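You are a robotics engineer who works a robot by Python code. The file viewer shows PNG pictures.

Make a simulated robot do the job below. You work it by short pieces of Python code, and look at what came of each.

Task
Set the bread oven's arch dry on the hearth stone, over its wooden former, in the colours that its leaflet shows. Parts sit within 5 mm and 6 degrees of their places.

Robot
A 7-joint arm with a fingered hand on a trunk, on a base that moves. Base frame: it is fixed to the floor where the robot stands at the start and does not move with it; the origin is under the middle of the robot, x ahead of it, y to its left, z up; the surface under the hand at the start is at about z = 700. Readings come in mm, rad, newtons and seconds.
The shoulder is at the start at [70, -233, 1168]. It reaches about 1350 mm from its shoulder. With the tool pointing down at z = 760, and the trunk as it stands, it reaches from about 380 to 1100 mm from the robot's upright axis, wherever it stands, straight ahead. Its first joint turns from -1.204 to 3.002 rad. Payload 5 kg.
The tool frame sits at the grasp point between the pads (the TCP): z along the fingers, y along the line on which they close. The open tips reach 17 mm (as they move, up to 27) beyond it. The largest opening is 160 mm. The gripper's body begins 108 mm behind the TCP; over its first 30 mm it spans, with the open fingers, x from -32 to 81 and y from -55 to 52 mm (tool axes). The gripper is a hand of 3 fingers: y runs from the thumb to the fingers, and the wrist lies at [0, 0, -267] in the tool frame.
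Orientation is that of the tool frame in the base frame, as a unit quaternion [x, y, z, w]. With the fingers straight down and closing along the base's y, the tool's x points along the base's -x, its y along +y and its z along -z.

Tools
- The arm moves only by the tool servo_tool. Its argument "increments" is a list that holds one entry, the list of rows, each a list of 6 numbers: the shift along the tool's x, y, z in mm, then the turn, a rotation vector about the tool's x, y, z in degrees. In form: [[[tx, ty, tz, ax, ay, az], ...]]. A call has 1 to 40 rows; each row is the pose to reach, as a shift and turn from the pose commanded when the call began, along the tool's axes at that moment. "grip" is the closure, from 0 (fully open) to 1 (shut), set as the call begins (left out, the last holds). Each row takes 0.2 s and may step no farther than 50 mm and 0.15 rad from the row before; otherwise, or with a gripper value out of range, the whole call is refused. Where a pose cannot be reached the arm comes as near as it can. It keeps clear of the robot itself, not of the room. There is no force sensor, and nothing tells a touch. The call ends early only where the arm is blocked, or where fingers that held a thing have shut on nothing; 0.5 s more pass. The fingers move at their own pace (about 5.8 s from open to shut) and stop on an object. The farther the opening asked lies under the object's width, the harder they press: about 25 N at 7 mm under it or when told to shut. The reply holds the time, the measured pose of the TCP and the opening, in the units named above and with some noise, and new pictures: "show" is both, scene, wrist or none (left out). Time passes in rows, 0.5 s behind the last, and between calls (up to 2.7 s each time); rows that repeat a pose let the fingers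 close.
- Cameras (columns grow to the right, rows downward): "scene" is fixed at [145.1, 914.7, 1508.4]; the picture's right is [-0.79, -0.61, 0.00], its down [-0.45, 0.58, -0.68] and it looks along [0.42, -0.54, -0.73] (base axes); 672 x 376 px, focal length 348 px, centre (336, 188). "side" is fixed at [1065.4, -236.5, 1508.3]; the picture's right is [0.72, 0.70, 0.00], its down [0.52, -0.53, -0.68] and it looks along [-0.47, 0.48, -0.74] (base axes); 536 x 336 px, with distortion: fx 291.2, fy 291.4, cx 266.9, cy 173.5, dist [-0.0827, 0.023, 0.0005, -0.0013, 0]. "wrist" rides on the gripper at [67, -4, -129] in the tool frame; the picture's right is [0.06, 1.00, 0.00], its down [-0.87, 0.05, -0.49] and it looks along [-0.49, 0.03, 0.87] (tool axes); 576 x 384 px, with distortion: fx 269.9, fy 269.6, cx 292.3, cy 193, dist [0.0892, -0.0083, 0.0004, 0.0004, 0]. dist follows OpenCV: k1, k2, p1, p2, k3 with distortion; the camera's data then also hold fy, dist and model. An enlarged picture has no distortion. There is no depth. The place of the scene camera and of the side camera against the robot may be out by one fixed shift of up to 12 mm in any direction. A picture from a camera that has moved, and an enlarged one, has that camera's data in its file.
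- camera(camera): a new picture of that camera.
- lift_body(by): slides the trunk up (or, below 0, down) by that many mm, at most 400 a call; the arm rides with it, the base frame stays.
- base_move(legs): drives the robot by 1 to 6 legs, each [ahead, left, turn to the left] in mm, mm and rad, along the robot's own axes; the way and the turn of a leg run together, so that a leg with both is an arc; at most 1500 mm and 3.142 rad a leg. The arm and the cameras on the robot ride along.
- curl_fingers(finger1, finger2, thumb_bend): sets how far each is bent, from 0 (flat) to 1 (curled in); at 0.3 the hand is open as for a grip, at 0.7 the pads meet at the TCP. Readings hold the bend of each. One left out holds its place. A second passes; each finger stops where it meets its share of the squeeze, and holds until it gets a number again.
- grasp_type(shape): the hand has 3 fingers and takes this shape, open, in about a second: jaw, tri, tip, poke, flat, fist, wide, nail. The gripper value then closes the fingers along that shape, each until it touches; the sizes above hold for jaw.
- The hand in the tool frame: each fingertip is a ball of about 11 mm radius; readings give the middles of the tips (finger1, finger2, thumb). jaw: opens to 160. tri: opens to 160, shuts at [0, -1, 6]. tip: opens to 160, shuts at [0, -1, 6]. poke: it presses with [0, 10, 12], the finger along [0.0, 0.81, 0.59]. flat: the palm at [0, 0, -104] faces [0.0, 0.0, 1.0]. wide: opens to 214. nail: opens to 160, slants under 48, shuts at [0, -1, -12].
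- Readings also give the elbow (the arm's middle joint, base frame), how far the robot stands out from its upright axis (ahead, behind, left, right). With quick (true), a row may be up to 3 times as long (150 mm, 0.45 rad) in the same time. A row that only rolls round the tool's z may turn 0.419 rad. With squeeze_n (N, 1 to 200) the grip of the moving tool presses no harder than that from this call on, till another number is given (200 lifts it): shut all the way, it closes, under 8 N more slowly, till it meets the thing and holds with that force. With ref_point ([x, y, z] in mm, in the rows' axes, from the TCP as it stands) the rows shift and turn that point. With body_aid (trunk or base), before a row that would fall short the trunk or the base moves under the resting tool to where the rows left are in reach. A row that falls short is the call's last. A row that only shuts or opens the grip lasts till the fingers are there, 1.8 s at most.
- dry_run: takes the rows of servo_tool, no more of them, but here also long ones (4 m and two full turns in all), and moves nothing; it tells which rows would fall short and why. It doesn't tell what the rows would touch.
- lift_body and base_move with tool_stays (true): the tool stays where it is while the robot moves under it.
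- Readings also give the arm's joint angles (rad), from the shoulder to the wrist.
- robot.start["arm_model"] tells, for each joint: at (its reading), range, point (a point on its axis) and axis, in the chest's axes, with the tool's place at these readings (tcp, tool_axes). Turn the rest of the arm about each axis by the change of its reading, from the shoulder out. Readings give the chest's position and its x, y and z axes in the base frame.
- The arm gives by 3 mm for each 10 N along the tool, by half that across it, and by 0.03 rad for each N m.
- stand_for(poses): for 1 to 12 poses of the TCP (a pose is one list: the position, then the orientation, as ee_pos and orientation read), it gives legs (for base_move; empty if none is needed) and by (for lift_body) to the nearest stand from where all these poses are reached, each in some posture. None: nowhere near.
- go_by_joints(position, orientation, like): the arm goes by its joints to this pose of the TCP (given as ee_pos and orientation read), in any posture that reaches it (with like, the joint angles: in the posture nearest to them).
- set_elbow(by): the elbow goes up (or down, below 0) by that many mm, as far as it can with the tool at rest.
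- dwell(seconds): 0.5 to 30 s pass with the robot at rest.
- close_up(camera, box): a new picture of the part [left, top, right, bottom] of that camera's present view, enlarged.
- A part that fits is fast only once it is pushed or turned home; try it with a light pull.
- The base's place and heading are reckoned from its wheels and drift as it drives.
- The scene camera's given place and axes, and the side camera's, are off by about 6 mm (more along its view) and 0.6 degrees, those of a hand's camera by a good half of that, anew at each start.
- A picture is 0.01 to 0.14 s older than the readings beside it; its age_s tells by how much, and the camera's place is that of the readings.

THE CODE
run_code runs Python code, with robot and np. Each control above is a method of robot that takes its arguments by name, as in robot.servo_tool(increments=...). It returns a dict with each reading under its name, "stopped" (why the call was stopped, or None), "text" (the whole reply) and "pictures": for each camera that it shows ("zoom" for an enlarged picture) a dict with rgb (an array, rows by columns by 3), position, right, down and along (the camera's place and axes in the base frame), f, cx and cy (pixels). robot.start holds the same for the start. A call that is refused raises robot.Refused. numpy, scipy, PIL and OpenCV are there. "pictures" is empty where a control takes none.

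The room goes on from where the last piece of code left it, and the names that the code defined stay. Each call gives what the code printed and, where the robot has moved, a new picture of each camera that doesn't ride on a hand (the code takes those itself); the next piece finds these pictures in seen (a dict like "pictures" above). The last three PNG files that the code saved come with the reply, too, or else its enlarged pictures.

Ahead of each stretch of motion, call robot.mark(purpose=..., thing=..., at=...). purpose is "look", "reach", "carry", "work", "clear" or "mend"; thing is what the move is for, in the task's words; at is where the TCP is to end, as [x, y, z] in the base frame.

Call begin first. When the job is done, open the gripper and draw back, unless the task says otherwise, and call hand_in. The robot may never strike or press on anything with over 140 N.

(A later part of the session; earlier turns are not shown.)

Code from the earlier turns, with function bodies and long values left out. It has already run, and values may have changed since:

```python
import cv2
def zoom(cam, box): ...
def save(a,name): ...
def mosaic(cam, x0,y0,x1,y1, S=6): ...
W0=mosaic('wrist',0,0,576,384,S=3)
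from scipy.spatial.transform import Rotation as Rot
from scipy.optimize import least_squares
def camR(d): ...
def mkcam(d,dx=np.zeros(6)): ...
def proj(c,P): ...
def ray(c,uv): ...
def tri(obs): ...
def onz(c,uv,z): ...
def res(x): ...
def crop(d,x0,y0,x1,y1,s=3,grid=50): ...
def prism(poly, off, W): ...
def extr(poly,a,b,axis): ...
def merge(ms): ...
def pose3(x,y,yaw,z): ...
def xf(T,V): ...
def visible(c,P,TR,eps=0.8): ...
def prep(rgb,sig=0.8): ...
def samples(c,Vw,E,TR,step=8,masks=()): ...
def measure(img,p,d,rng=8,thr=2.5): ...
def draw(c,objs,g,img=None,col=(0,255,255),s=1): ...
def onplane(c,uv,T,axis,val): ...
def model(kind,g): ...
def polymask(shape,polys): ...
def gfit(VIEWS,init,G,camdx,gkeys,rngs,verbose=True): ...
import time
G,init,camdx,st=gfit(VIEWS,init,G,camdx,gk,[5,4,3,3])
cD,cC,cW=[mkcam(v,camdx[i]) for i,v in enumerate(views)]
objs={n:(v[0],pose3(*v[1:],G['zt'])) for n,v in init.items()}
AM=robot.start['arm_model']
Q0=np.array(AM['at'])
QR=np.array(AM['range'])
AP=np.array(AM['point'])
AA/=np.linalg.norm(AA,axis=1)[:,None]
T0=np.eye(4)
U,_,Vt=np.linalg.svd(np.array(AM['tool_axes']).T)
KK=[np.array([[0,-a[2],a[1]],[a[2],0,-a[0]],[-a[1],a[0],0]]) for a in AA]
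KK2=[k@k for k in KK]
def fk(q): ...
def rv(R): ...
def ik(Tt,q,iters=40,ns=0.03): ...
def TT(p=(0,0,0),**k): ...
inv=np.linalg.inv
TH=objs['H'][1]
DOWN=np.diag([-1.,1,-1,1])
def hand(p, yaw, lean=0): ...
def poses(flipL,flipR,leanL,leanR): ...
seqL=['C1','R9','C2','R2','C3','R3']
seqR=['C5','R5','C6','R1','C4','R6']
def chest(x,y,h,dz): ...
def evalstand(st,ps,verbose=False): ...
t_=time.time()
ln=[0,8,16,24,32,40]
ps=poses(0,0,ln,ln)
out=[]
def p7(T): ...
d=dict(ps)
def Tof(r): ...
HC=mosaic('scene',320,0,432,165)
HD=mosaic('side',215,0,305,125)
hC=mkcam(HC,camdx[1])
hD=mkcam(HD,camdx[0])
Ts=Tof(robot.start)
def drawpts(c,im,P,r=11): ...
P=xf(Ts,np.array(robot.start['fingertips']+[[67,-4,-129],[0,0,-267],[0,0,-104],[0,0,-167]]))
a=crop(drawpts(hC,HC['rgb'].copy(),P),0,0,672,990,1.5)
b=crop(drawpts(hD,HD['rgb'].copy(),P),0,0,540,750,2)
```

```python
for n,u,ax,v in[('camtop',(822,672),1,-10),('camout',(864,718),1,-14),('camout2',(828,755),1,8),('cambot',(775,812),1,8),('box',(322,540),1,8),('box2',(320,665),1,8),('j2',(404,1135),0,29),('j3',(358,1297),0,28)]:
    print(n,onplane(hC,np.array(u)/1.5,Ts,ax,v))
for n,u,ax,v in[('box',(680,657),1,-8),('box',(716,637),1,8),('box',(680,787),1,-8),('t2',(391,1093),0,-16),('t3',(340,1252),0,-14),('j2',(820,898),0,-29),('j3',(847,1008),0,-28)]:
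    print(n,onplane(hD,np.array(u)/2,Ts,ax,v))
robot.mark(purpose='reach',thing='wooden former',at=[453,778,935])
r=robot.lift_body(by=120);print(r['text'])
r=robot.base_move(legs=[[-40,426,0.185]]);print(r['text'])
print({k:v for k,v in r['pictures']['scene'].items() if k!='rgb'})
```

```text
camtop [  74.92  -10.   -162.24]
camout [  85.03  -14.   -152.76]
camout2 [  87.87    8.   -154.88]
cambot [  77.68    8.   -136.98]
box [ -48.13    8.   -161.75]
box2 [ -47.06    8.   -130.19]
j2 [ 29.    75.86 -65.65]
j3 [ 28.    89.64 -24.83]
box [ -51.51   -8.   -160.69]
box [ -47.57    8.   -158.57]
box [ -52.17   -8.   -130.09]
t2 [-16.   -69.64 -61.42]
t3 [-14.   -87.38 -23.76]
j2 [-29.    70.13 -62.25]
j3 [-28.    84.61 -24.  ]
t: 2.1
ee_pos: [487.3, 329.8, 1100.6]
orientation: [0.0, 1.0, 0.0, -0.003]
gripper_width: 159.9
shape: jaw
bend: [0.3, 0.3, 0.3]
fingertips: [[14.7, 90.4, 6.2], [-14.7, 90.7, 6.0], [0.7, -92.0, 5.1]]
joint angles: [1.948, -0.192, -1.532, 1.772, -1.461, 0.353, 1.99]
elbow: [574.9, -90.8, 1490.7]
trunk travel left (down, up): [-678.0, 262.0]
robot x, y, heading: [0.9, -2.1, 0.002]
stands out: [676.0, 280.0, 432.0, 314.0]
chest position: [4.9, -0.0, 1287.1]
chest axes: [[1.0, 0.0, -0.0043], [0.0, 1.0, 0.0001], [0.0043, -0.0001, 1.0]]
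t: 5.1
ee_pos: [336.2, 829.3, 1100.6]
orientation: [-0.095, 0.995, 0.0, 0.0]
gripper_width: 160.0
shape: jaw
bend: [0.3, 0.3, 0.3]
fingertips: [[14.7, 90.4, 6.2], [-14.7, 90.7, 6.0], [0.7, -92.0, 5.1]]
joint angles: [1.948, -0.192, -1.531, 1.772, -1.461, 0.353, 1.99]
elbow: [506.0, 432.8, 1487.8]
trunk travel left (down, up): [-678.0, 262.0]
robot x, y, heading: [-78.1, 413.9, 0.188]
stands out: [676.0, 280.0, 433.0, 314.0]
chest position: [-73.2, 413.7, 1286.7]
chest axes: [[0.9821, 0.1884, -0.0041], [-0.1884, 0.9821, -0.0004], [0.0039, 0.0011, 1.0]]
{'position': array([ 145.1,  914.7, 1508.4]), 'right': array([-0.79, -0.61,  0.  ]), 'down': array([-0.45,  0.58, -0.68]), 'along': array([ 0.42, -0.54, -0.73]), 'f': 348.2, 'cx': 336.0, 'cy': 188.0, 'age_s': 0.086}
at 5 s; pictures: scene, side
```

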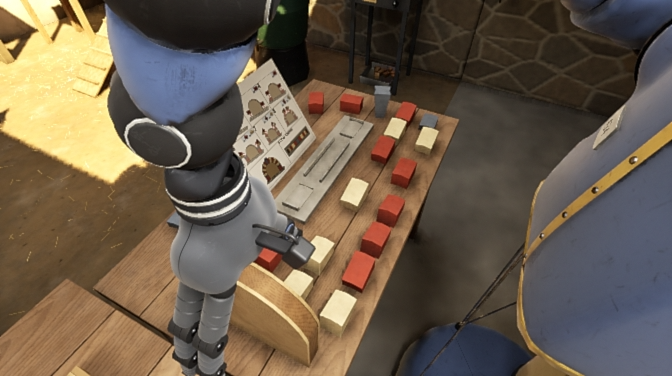

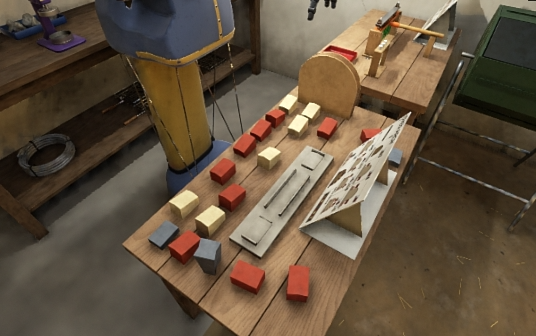

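```python
state=r
def wshot(S=3):
    return mosaic('wrist',0,0,576,384,S=S)
def hand_spheres(tips):
    S=[]
    for i,t in enumerate(np.array(tips,float)):
        sg=1 if i<2 else -1;x=(15,-15,0)[i]
        j3=np.array([x,t[1]-sg*3,t[2]-29.5]);b=np.array([x*1.1,sg*36,-113.])
        d=j3-b;l=np.linalg.norm(d);l1,l2=61.,41.
        a=min((l*l+l1*l1-l2*l2)/(2*l),l1);hh=np.sqrt(max(l1*l1-a*a,0));n=np.array([0,d[2],-d[1]])/l*sg
        j2=b+d/l*a+n*hh
        for p,q,r0,r1 in((t,j3,11,12),(j3,j2,12,14),(j2,b,14,15)):
            for u in np.linspace(0,1,6):S.append([*(p*(1-u)+q*u),r0*(1-u)+r1*u])
    for y in(-26,0,24):S+=[[0,y,-132,29]]
    S+=[[0,0,-165,36],[0,0,-200,36],[0,0,-235,32],[0,0,-267,45],[0,0,-310,45],[0,0,-355,50],[-43,0,-136,11],[-43,0,-155,11],[70,-4,-140,15],[77,-4,-153,15],[48,-4,-148,12]]
    return np.array(S)
def handmask(c,T,tips,grow=3,extra=True):
    m=np.zeros(c['rgb'].shape[:2],np.uint8);S=hand_spheres(tips)
    ang=np.linspace(0,2*np.pi,20)
    for p,rad in zip(xf(T,S[:,:3]),S[:,3]+grow):
        d=p-c['p'];D=np.linalg.norm(d)
        if D<rad+12: continue
        d/=D;a=np.cross(d,[0.3,0.5,0.8]);a/=np.linalg.norm(a);b=np.cross(d,a);rr=rad*D/np.sqrt(D*D-rad*rad)
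        P=p+rr*(np.outer(np.cos(ang),a)+np.outer(np.sin(ang),b))
        if ((P-c['p'])@c['R'][:,2]).min()<5: continue
        cv2.fillConvexPoly(m,np.clip(proj(c,P),-20000,20000).astype(np.int32),1)
    m|=cv2.dilate((c['rgb'].max(2)==0).astype(np.uint8),np.ones((21,21),np.uint8))
    return m
LEAF=np.array([[791.5,189,700],[715.5,599.6,700],[861,629,967],[940,214,967]])
LEAFTR=LEAF[[[0,1,2],[0,2,3]]]
MS={k:model(k,G) for k in 'PIVKFH'}
def allTR(objs): return np.vstack([xf(T,MS[k][0])[np.array(MS[k][2])] for k,T in objs.values()]+[LEAFTR])
def dT(x): 
    T=np.eye(4);T[:3,:3]=Rot.from_rotvec(np.radians(x[3:])).as_matrix();T[:3,3]=x[:3];return T
def lg(T): return np.r_[T[:3,3],np.degrees(rv(T[:3,:3]))]
def camT(c):
    T=np.eye(4);T[:3,:3]=c['R'];T[:3,3]=c['p'];return T
def withT(c,T):
    c=dict(c);c['R']=T[:3,:3];c['p']=T[:3,3];return c
def locate(c,objs,use=None,rngs=(20,12,6,4,3),sig=(5,5,5,.7,.7,.7)):
    img=c.setdefault('img',prep(c['rgb'],1.2));TR=allTR(objs);Tc=camT(c);x=np.zeros(6)
    for rng in rngs:
        cc=withT(c,Tc@dT(x));P=[];Qs=[];N=[]
        for n in (use or objs):
            k,T=objs[n];V=xf(T,MS[k][0]);S=samples(cc,V,MS[k][1],TR,step=12)
            if S is None or (k=='H' and rng>8): continue
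            a,b,t,p,d=S;q,nn,ok=measure(img,p,d,rng=rng)
            P.append((V[a]*(1-t[:,None])+V[b]*t[:,None])[ok]);Qs.append(q[ok]);N.append(nn[ok])
        P,Qs,N=map(np.vstack,(P,Qs,N))
        s=least_squares(lambda x:np.r_[np.sum((proj(withT(c,Tc@dT(x)),P)-Qs)*N,1),x/np.array(sig)],x,loss='cauchy',f_scale=max(.7,rng/5));x=s.x
    return withT(c,Tc@dT(x)),(len(P),round(float(np.median(np.abs(s.fun))),2))
W1=wshot();c=mkcam(W1,camdx[2]);c['mask']=handmask(c,Tof(state),state['fingertips'])
c1,stt=locate(c,objs,rngs=(40,25,12,6,4,3));print(stt,c1['p']-c['p'],np.degrees(rv(c1['R']@c['R'].T)))
im=draw(c1,objs,G);im[c['mask']>0]//=2;save(im,'a.png')
print(lg(inv(Tof(state))@camT(mkcam(W1))),lg(inv(Ts)@camT(mkcam(W0))))
```

```text
(546, 0.29) [-2.68 -0.69  2.97] [0.02 0.01 0.11]
[  67.28   -4.55 -128.3   -23.48  -22.13   84.43] [  67.52   -3.8  -130.83  -23.74  -22.37   84.24]
at 5 s; pictures: a.png
```

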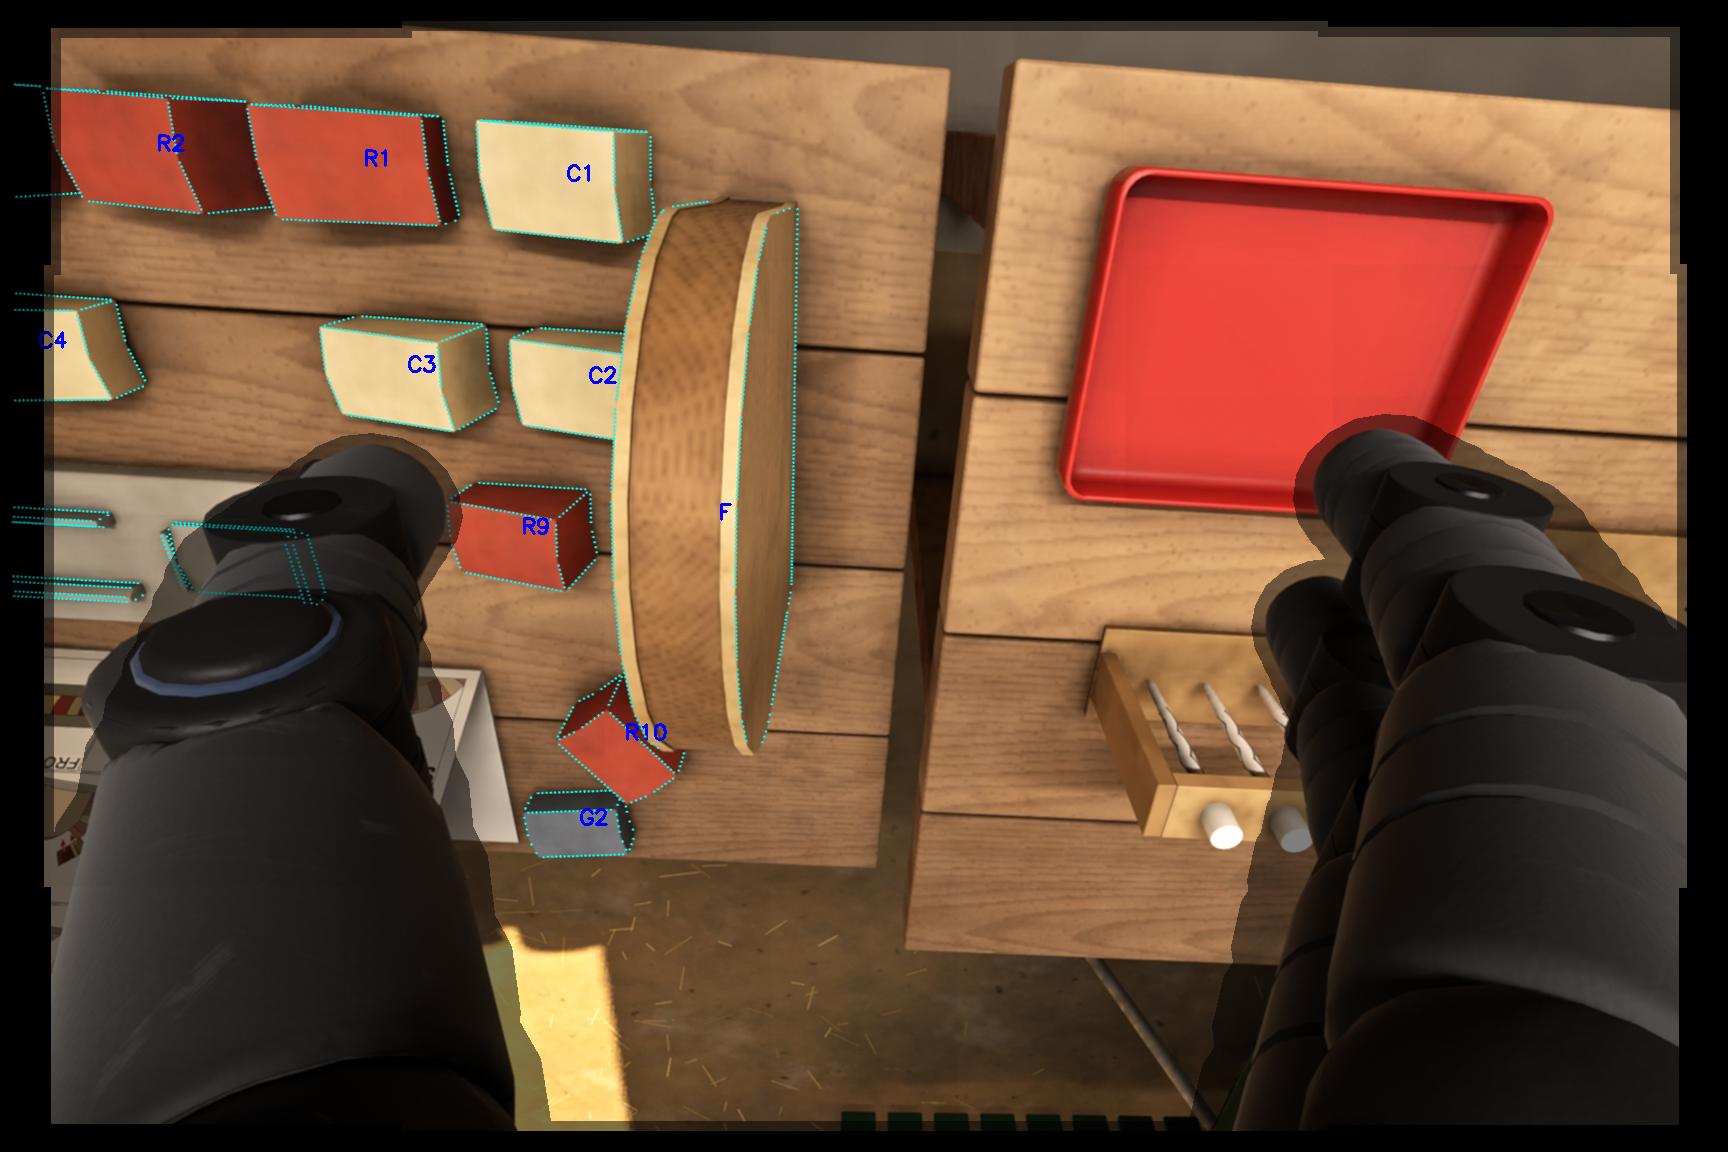

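```python
from scipy.spatial import ConvexHull
from scipy.ndimage import gaussian_filter1d
print(robot.camera(camera='wrist')['text'])
print([robot.camera(camera='wrist')['pictures']['wrist']['position'] for i in range(3)])
def interp(A,B,t):
    T=np.eye(4);T[:3,3]=A[:3,3]*(1-t)+B[:3,3]*t;T[:3,:3]=A[:3,:3]@Rot.from_rotvec(t*rv(A[:3,:3].T@B[:3,:3])).as_matrix();return T
def dist(A,B): return max(np.linalg.norm(A[:3,3]-B[:3,3]),335*np.linalg.norm(rv(A[:3,:3].T@B[:3,:3])))
def path(W,vmax=44,v0=8,v1=6,acc=9,blend=70):
    D=[W[0]]
    def line(A,B):
        n=max(1,int(dist(A,B)/4))
        for i in range(1,n+1):D.append(interp(A,B,i/n))
    for i in range(1,len(W)-1):
        a,b=dist(W[i-1],W[i]),dist(W[i],W[i+1]);bl=blend[i-1] if hasattr(blend,'__len__') else blend
        A=interp(W[i],W[i-1],min(.5,bl/max(a,1e-6)));B=interp(W[i],W[i+1],min(.5,bl/max(b,1e-6)))
        line(D[-1],A)
        for t in np.linspace(0,1,25)[1:]:D.append(interp(interp(A,W[i],t),interp(W[i],B,t),t))
    line(D[-1],W[-1])
    s=np.r_[0,np.cumsum([dist(a,b)+1e-9 for a,b in zip(D,D[1:])])];Ltot=s[-1]
    g=np.linspace(0,Ltot,600);v=np.minimum(vmax,np.minimum(np.sqrt(v0**2+2*acc*g),np.minimum(np.sqrt(v1**2+2*acc*(Ltot-g)),v1+0.45*(Ltot-g))))
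    t=np.r_[0,np.cumsum(np.diff(g)/v[1:])];n=max(1,int(np.ceil(t[-1])))
    out=[]
    for x in np.interp(np.arange(1,n+1)/n*t[-1],t,g):
        i=min(np.searchsorted(s,x,'right')-1,len(D)-2);out.append(interp(D[i],D[i+1],min(1,(x-s[i])/(s[i+1]-s[i]))))
    out[-1]=W[-1];return out
def torows(P,Tc): return [[round(float(v),4) for v in lg(inv(Tc)@T)] for T in P]
LOG=[]
def run(P,quiet=False,**kw):
    global Tcmd,state
    assert len(P)<=40,len(P)
    r=robot.servo_tool(increments=[torows(P,Tcmd)],**kw);state=r;Tcmd=P[-1].copy()
    M=Tof(r);e=np.r_[M[:3,3]-Tcmd[:3,3],np.degrees(rv(M[:3,:3]@Tcmd[:3,:3].T))]
    LOG.append(dict(cmd=Tcmd.copy(),meas=M,r={k:v for k,v in r.items() if k!='pictures'}))
    print('t',r['t'],'rows',len(P),'pos',r['ee_pos'],'err',e,'w',r['gripper_width'],'q',r['joint angles'],'chest z',r['chest position'][2])
    if r['stopped'] or np.abs(e[:3]).max()>8 or not r['text'].startswith('t:'): print(r['text'])
    if r['stopped']: raise RuntimeError('stopped')
    return r
def dry(P,Tc=None):
    return robot.dry_run(increments=[torows(P,Tcmd)])['text']
def gv(w): return float(np.clip(1-w/160,0,1))
Tcmd=Tof(state)
OFF=np.array([2.5,0.7,-2.])   # commanded = world + OFF
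def cmd(T): return TT(OFF)@T
TF=objs['F'][1]
gF=TF@TT([0,0,232])@DOWN
P=path([Tcmd,cmd(TT([0,0,120])@gF),cmd(TT([0,0,75])@gF)],vmax=16)
print(dry(P))
run(P,grip=gv(72));print(state['text'])
```

```text
taken
[array([ 271. ,  812.1, 1228.9]), array([ 271. ,  812.1, 1228.9]), array([ 271. ,  812.1, 1228.9])]
every row is in reach
fingertips at the last pose, as now bent (base frame): [[423.0, 863.0, 1000.0], [452.0, 869.0, 1000.0], [471.0, 687.0, 1001.0]]
t 8.7 rows 13 pos [455.9, 777.0, 1006.6] err [ 0.18 -2.11  0.96  0.    0.    0.17] w 72.2 q [2.018, -0.087, -1.881, 1.777, -1.136, 0.363, 1.876] chest z 1288.7
t: 8.7
ee_pos: [455.9, 777.0, 1006.6]
orientation: [-0.095, 0.996, 0.0, 0.0]
gripper_width: 72.2
shape: jaw
bend: [0.52, 0.52, 0.52]
fingertips: [[14.6, 46.9, 6.8], [-15.3, 47.0, 7.5], [0.9, -47.4, 5.5]]
joint angles: [2.018, -0.087, -1.881, 1.777, -1.136, 0.363, 1.876]
elbow: [513.6, 375.3, 1519.6]
joints allow a turn about the tool's z of: [1.222, -3.491]
trunk travel left (down, up): [-678.0, 262.0]
robot x, y, heading: [-78.0, 413.6, 0.186]
stands out: [670.0, 280.0, 343.0, 309.0]
chest position: [-72.3, 413.5, 1288.7]
chest axes: [[0.9821, 0.1881, -0.0044], [-0.1881, 0.9821, 0.0006], [0.0045, 0.0003, 1.0]]
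at 9 s; pictures: scene, side
```

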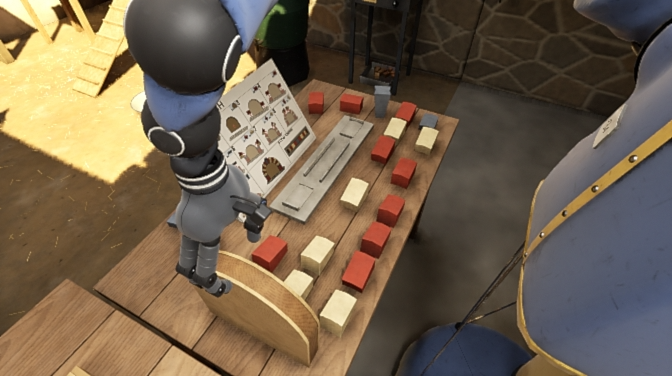

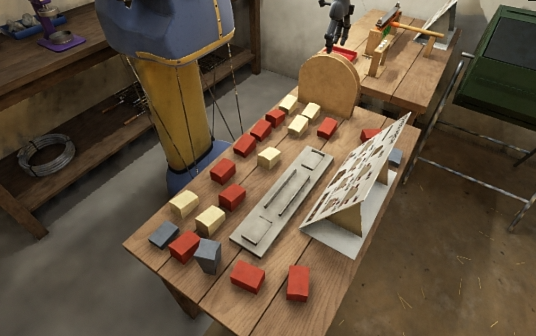

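```python
def shot(cam,P,pad=12,S=6):
    W,H=(672,376) if cam=='scene' else (536,336)
    c=cC if cam=='scene' else cD;x0,y0=(160,70) if cam=='scene' else (130,40)
    u=proj(c,P)/6+[x0,y0];lo=np.floor(u.min(0)-pad);hi=np.ceil(u.max(0)+pad)
    lo=np.maximum(lo,0);hi=np.minimum(hi,[W,H])
    d=mosaic(cam,int(lo[0]),int(lo[1]),int(hi[0]),int(hi[1]),S)
    o=dict(R=c['R'],p=c['p'],f=d['f'],cx=d['cx'],cy=d['cy'],rgb=d['rgb']);return o
# nominal hand-eye
HE0=np.eye(4);HE0[:3,:3]=Rot.from_rotvec(np.radians([-23.6,-22.25,84.33])).as_matrix();HE0[:3,3]=[67.2,-4.1,-129.2]
HE=HE0@dT(camdx[2])
WOBS=[]
def wloc(Tg=None,use=None,obj=None,held=None,rngs=(30,18,10,6,4,3)):
    d=wshot();Tg=TT(-OFF)@Tcmd if Tg is None else Tg
    c=withT(mkcam(d),Tg@HE);c['mask']=handmask(c,Tg,state['fingertips'])
    c1,stt=locate(c,obj or objs,use,rngs=rngs)
    Tw=camT(c1)@inv(HE)
    WOBS.append(dict(cam=camT(c1),cmd=Tcmd.copy(),meas=Tof(state),rep=camT(mkcam(d)),st=stt))
    print('wloc',stt,'true-cmd',Tw[:3,3]-Tcmd[:3,3],np.degrees(rv(Tw[:3,:3]@Tcmd[:3,:3].T)))
    return Tw,c1
Tw,c2=wloc();print(lg(inv(Tof(state))@WOBS[-1]['rep']))
im=draw(c2,objs,G);drawpts(c2,im,xf(Tw,np.array(state['fingertips'])));im[c2['mask']>0]//=2;save(im,'a.png')
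S=hand_spheres(state['fingertips']);PW=xf(Tw,S[:57,:3])
sc=shot('scene',PW);sd=shot('side',PW)
for c,n in((sc,'b.png'),(sd,'c.png')):
    im=np.clip(c['rgb']*1.5,0,255).astype(np.uint8);drawpts(c,im,PW[[0,6,12,18,24,30,36,42,48]]);save(crop(im,0,0,im.shape[1],im.shape[0],2),n)
```

```text
wloc (307, 0.86) true-cmd [ 5.2  -0.92 27.67] [1.08 2.89 0.26]
[  68.12   -4.2  -129.6   -23.57  -21.99   84.4 ]
at 9 s; pictures: a.png, b.png, c.png
```

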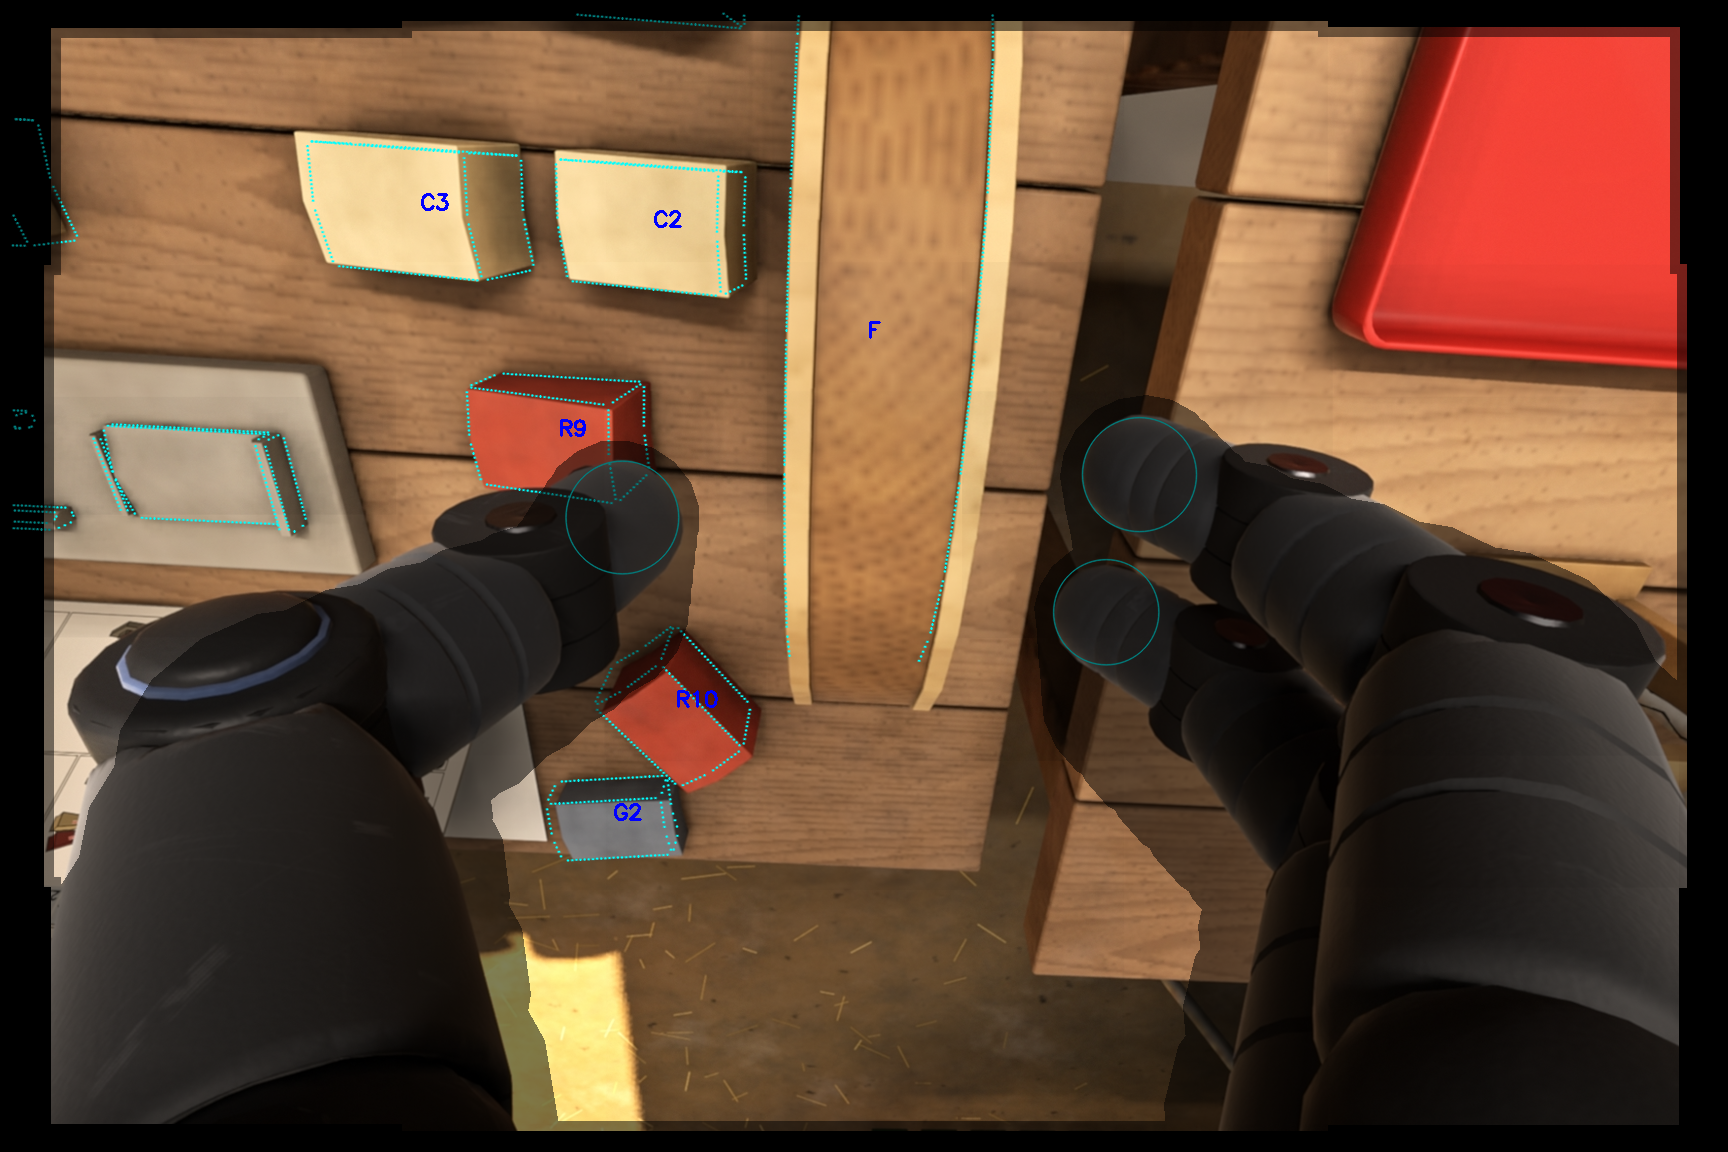

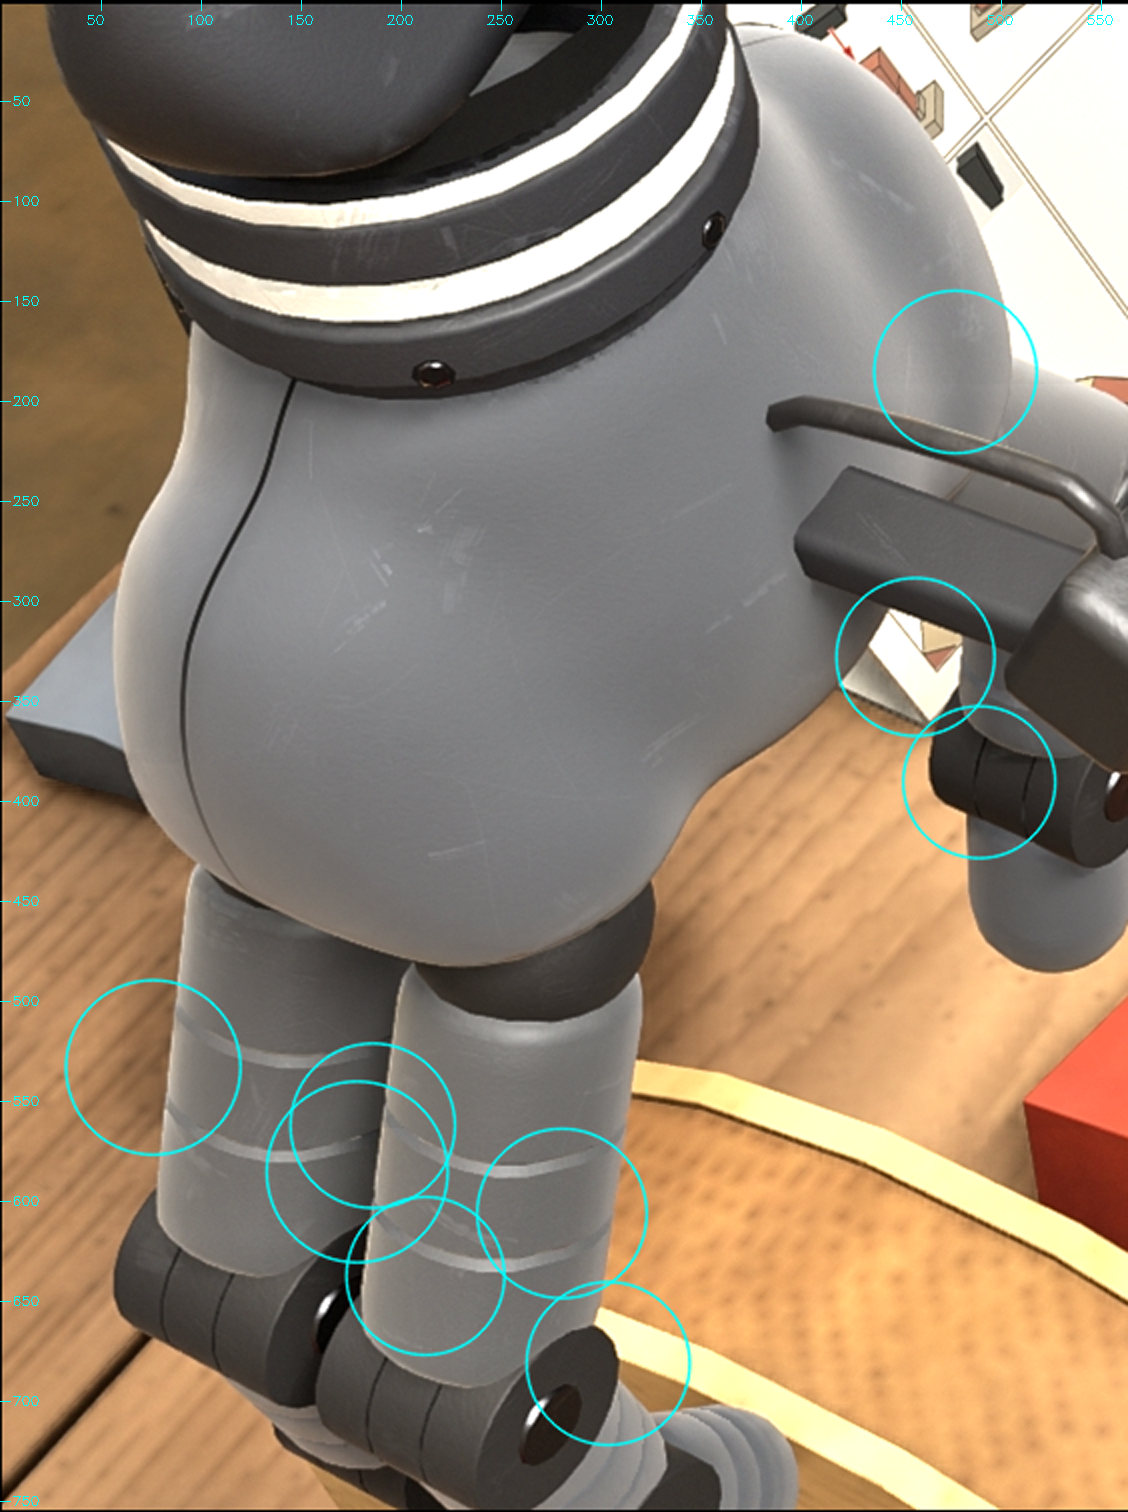

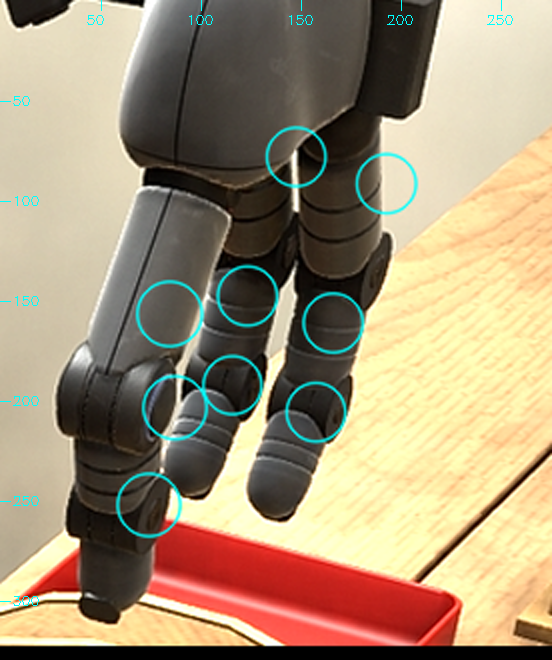

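```python
WOBS.pop()
def hand_spheres(tips):
    S=[]
    for i,t in enumerate(np.array(tips,float)):
        sg=1 if i<2 else -1;x=(15,-15,0)[i];ty=abs(t[1])
        sl=np.radians(np.interp(ty,[11,47,91],[48,SL47,-8]))
        j3=np.array([x,t[1]+sg*30*np.sin(sl),t[2]-30*np.cos(sl)]);b=np.array([x*1.1,sg*36,-113.])
        j2=np.array([x,sg*np.interp(ty,[11,47,70,91],[63,72,74,72]),-62.5])
        for p,q,r0,r1 in((t,j3,11,12.5),(j3,j2,12.5,14),(j2,b,14.5,15)):
            for u in np.linspace(0,1,6):S.append([*(p*(1-u)+q*u),r0*(1-u)+r1*u])
    for y in(-26,0,24):S+=[[0,y,-132,29]]
    S+=[[0,0,-165,36],[0,0,-200,36],[0,0,-235,32],[0,0,-267,45],[0,0,-310,45],[0,0,-355,50],[-43,0,-136,11],[-43,0,-155,11],[70,-4,-140,15],[77,-4,-153,15],[48,-4,-148,12]]
    return np.array(S)
SL47=24
Tw,c2=wloc(use=[n for n in objs if n!='F'],rngs=(14,8,4,3))
WOBS.pop();Tw,c2=wloc(Tw,rngs=(6,4,3))
im=draw(c2,objs,G);drawpts(c2,im,xf(Tw,np.array(state['fingertips'])));im[c2['mask']>0]//=2;save(im,'a.png')
for n,u,v in[('t3',(520,518),14),('t2',(222,648),16),('f3',(1297,465),29),('f2',(1530,600),30)]:print(n,onplane(c2,u,Tw,0,v))
for n,u,v in[('t3',(302,504),14),('t2',(236,650),16),('f3',(1470,485),29),('f2',(1578,614),30)]:print(n,onplane(cW,u,camT(cW)@inv(HE),0,v))
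S=hand_spheres(state['fingertips']);PW=xf(Tw,S[:57,:3])
sc=shot('scene',PW);sd=shot('side',PW)
for c,n in((sc,'b.png'),(sd,'c.png')):
    im=np.clip(c['rgb']*1.5,0,255).astype(np.uint8);drawpts(c,im,PW[[0,6,12,18,24,30,36,42,48]]);save(crop(im,0,0,im.shape[1],im.shape[0],2),n)
```

```text
wloc (350, 0.34) true-cmd [-2.78 -3.01  2.13] [0.08 0.13 0.19]
wloc (455, 0.26) true-cmd [-2.55 -2.82  2.51] [0.07 0.19 0.18]
t3 [ 14.   -53.08 -23.62]
t2 [ 16.   -68.84 -61.5 ]
f3 [ 29.    57.39 -23.83]
f2 [ 30.    62.96 -62.02]
t3 [ 14.   -84.63 -22.9 ]
t2 [ 16.   -67.28 -61.73]
f3 [ 29.    79.75 -27.85]
f2 [ 30.    66.06 -64.36]
at 9 s; pictures: a.png, b.png, c.png
```

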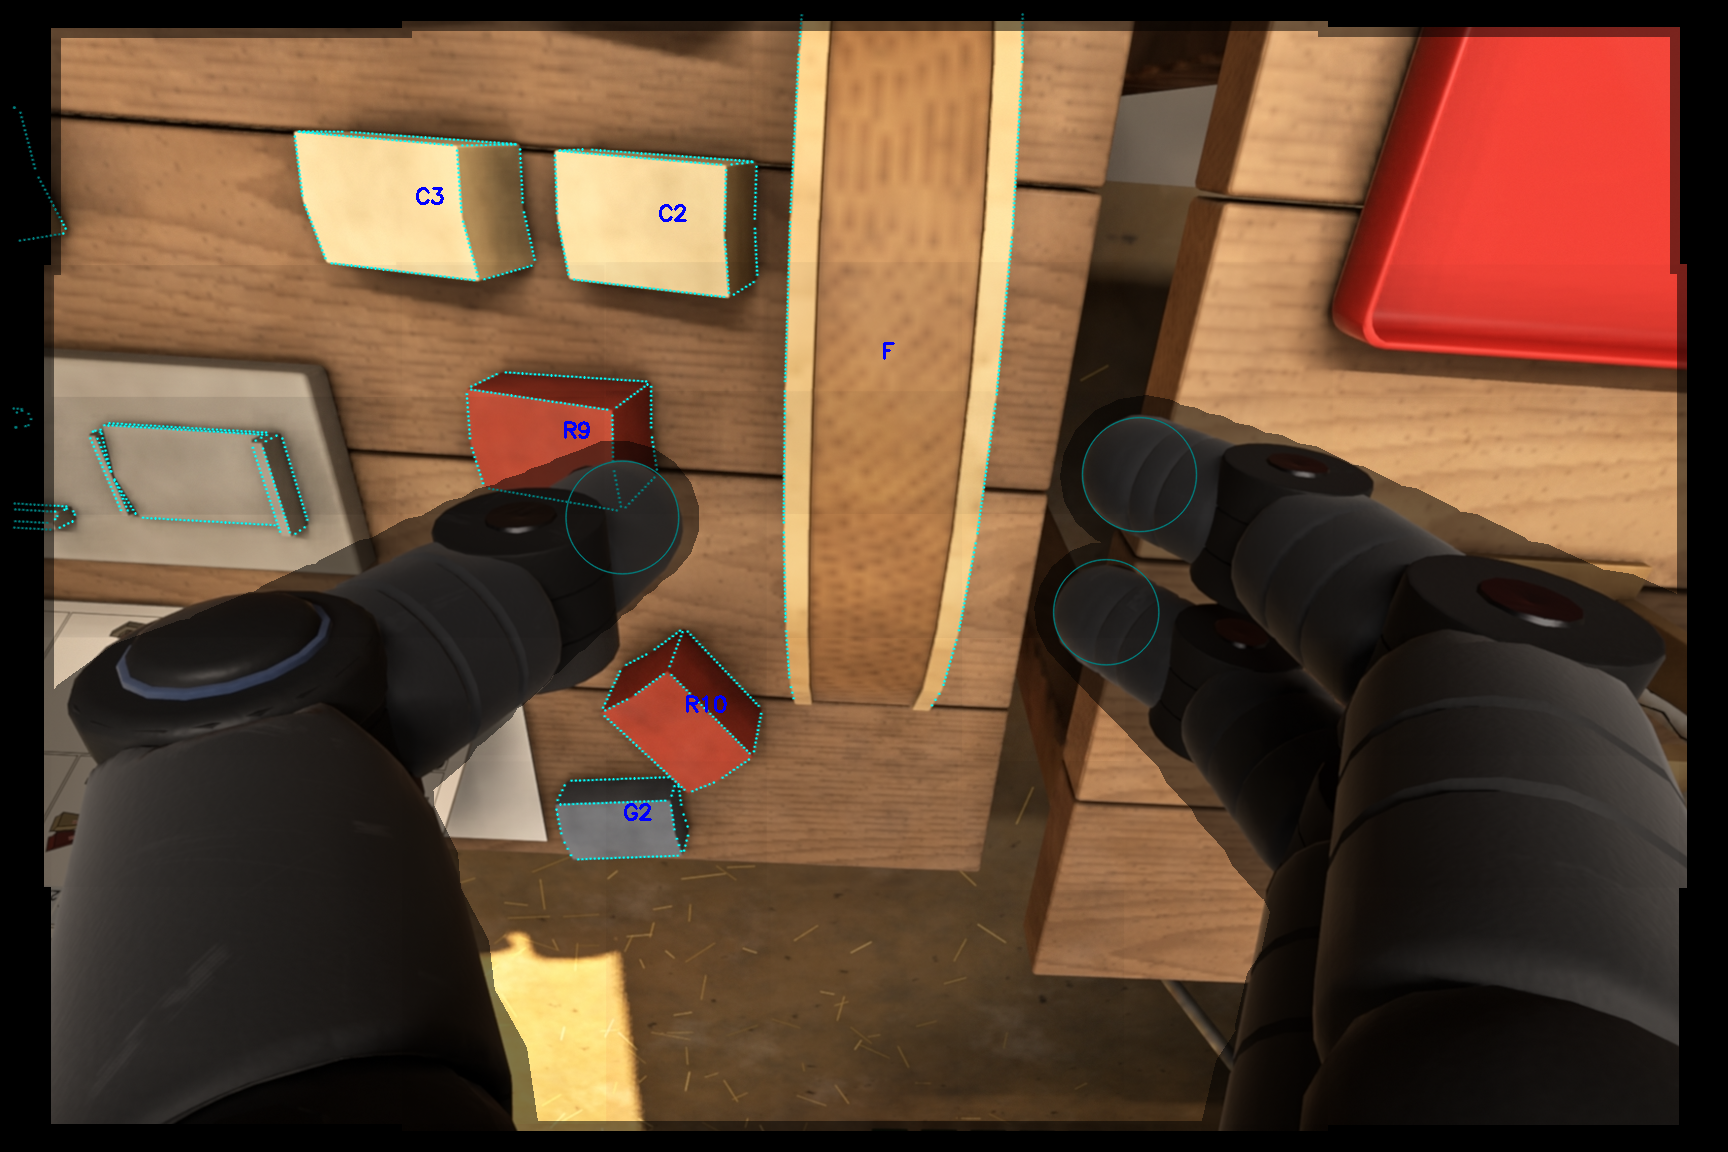

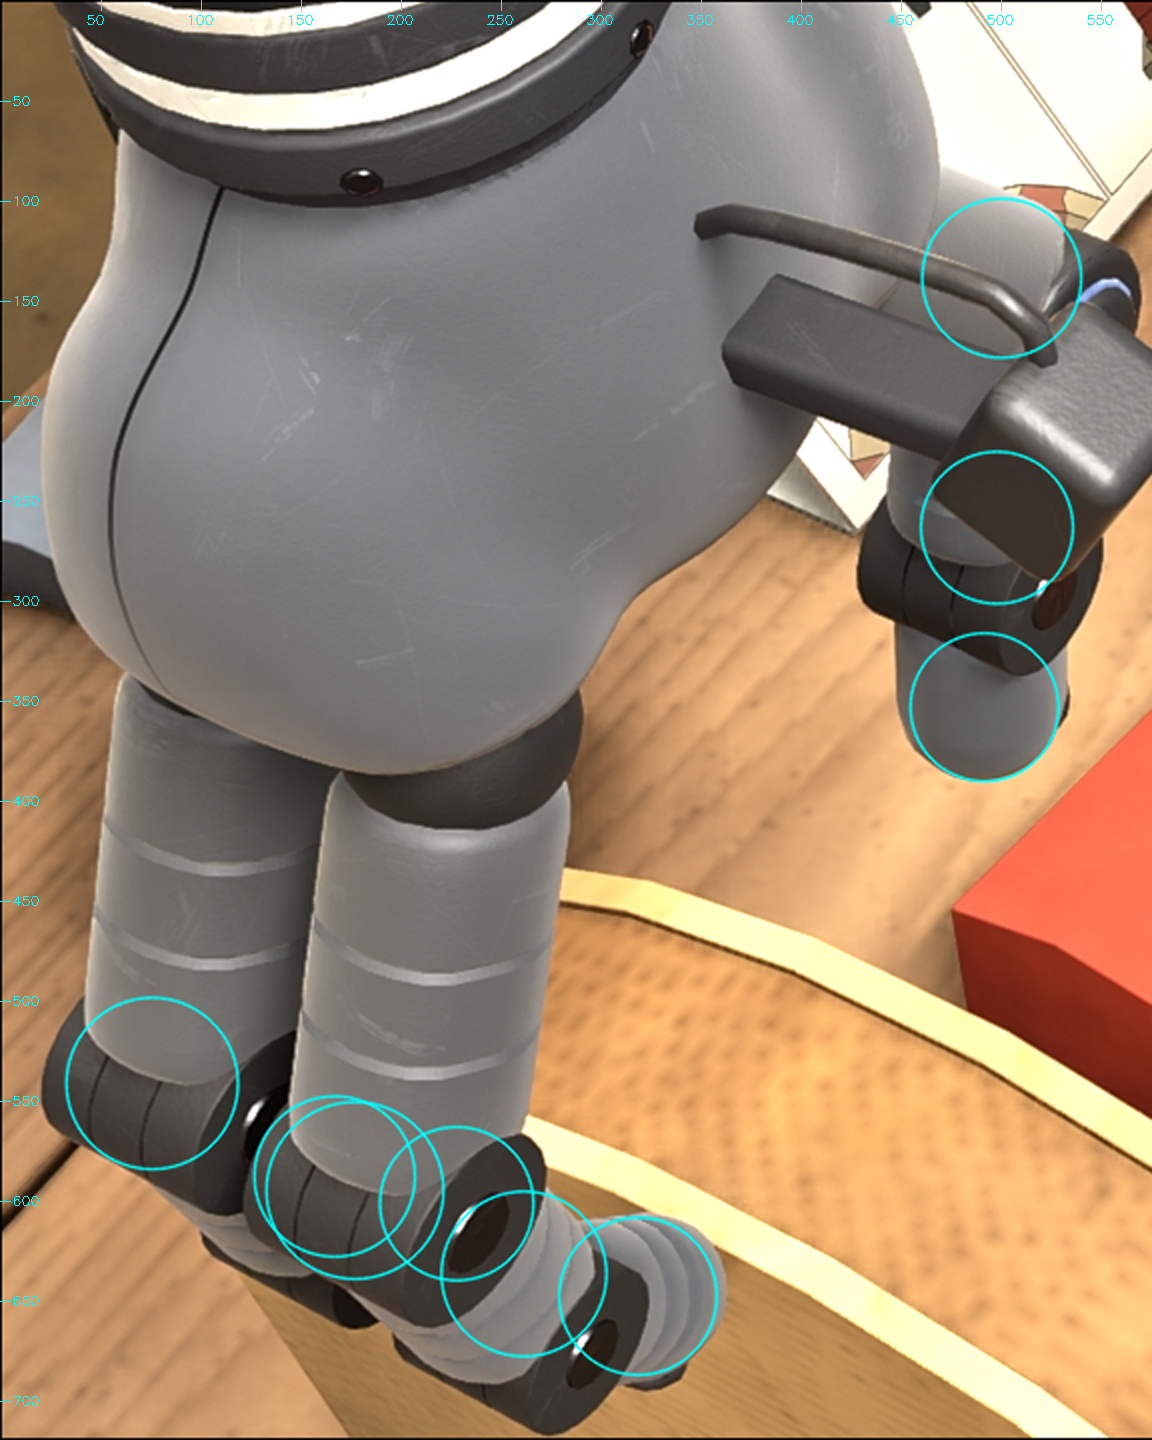

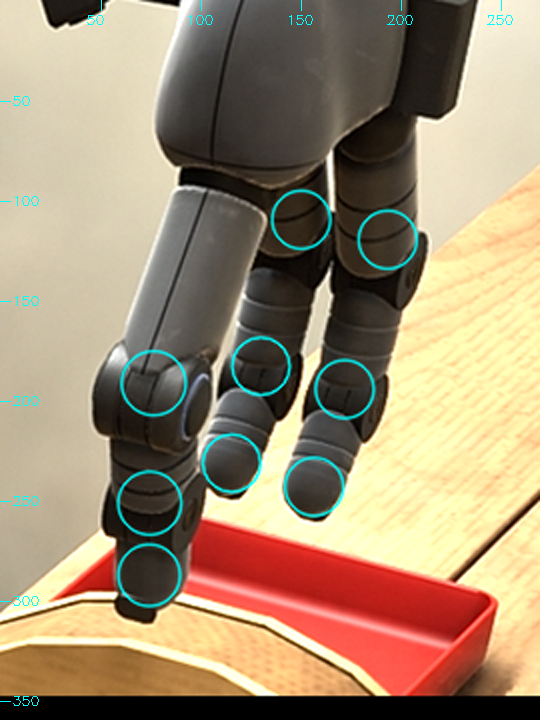

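```python
def hand_spheres(tips):
    S=[]
    for i,t in enumerate(np.array(tips,float)):
        sg=1 if i<2 else -1;x=(15,-15,0)[i];ty=abs(t[1])
        sl=np.radians(np.interp(ty,[11,47,91],[48,24,-10] if i<2 else [38,16,-10]))
        j3=np.array([x,t[1]+sg*28.5*np.sin(sl),t[2]-28.5*np.cos(sl)]);b=np.array([x*1.1,sg*36,-113.])
        j2=np.array([x,sg*np.interp(ty,[11,47,70,91],[62,70,72,70]),-59.5])
        for p,q,r0,r1 in((t,j3,11,12.5),(j3,j2,12.5,14),(j2,b,15,15)):
            for u in np.linspace(0,1,6):S.append([*(p*(1-u)+q*u),r0*(1-u)+r1*u])
    for y in(-26,0,24):S+=[[0,y,-132,29]]
    S+=[[0,0,-165,36],[0,0,-200,36],[0,0,-235,32],[0,0,-267,45],[0,0,-310,45],[0,0,-355,50],[-43,0,-136,11],[-43,0,-155,11],[70,-4,-140,15],[77,-4,-153,15],[48,-4,-148,12]]
    return np.array(S)
OFF=np.array([2.6,2.8,-2.])
run(path([Tcmd,cmd(gF)],vmax=25),grip=gv(60))
r=run([Tcmd],grip=1,squeeze_n=35);print(r['text'])
Tw,c2=wloc(use=[n for n in objs if n!='F'],rngs=(14,8,4,3))
save(draw(c2,objs,G),'a.png')
```

```text
t 10.4 rows 6 pos [453.9, 779.9, 931.3] err [-1.92 -1.31  0.66 -0.01  0.11  0.17] w 60.1 q [1.93, -0.119, -1.948, 1.763, -1.093, 0.271, 1.88] chest z 1288.6
t 11.8 rows 1 pos [453.6, 779.4, 931.1] err [-2.22 -1.81  0.46  0.    0.    0.17] w 41.8 q [1.93, -0.119, -1.948, 1.765, -1.093, 0.271, 1.881] chest z 1288.5
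t: 11.8
ee_pos: [453.6, 779.4, 931.1]
orientation: [-0.095, 0.996, 0.0, 0.0]
gripper_width: 41.8
shape: jaw
bend: [0.6, 0.6, 0.59]
fingertips: [[14.9, 30.5, 5.9], [-14.6, 30.0, 5.6], [-0.4, -31.9, 4.0]]
joint angles: [1.93, -0.119, -1.948, 1.765, -1.093, 0.271, 1.881]
elbow: [526.6, 394.3, 1467.4]
joints allow a turn about the tool's z of: [1.222, -2.967]
trunk travel left (down, up): [-678.0, 262.0]
robot x, y, heading: [-78.0, 413.6, 0.186]
stands out: [685.0, 280.0, 338.0, 311.0]
chest position: [-72.1, 413.5, 1288.5]
chest axes: [[0.9821, 0.1881, -0.0046], [-0.1881, 0.9822, 0.0006], [0.0047, 0.0003, 1.0]]
wloc (356, 0.27) true-cmd [-5.06 -1.84  1.1 ] [-0.02  0.11  0.2 ]
at 12 s; pictures: scene, side, a.png
```

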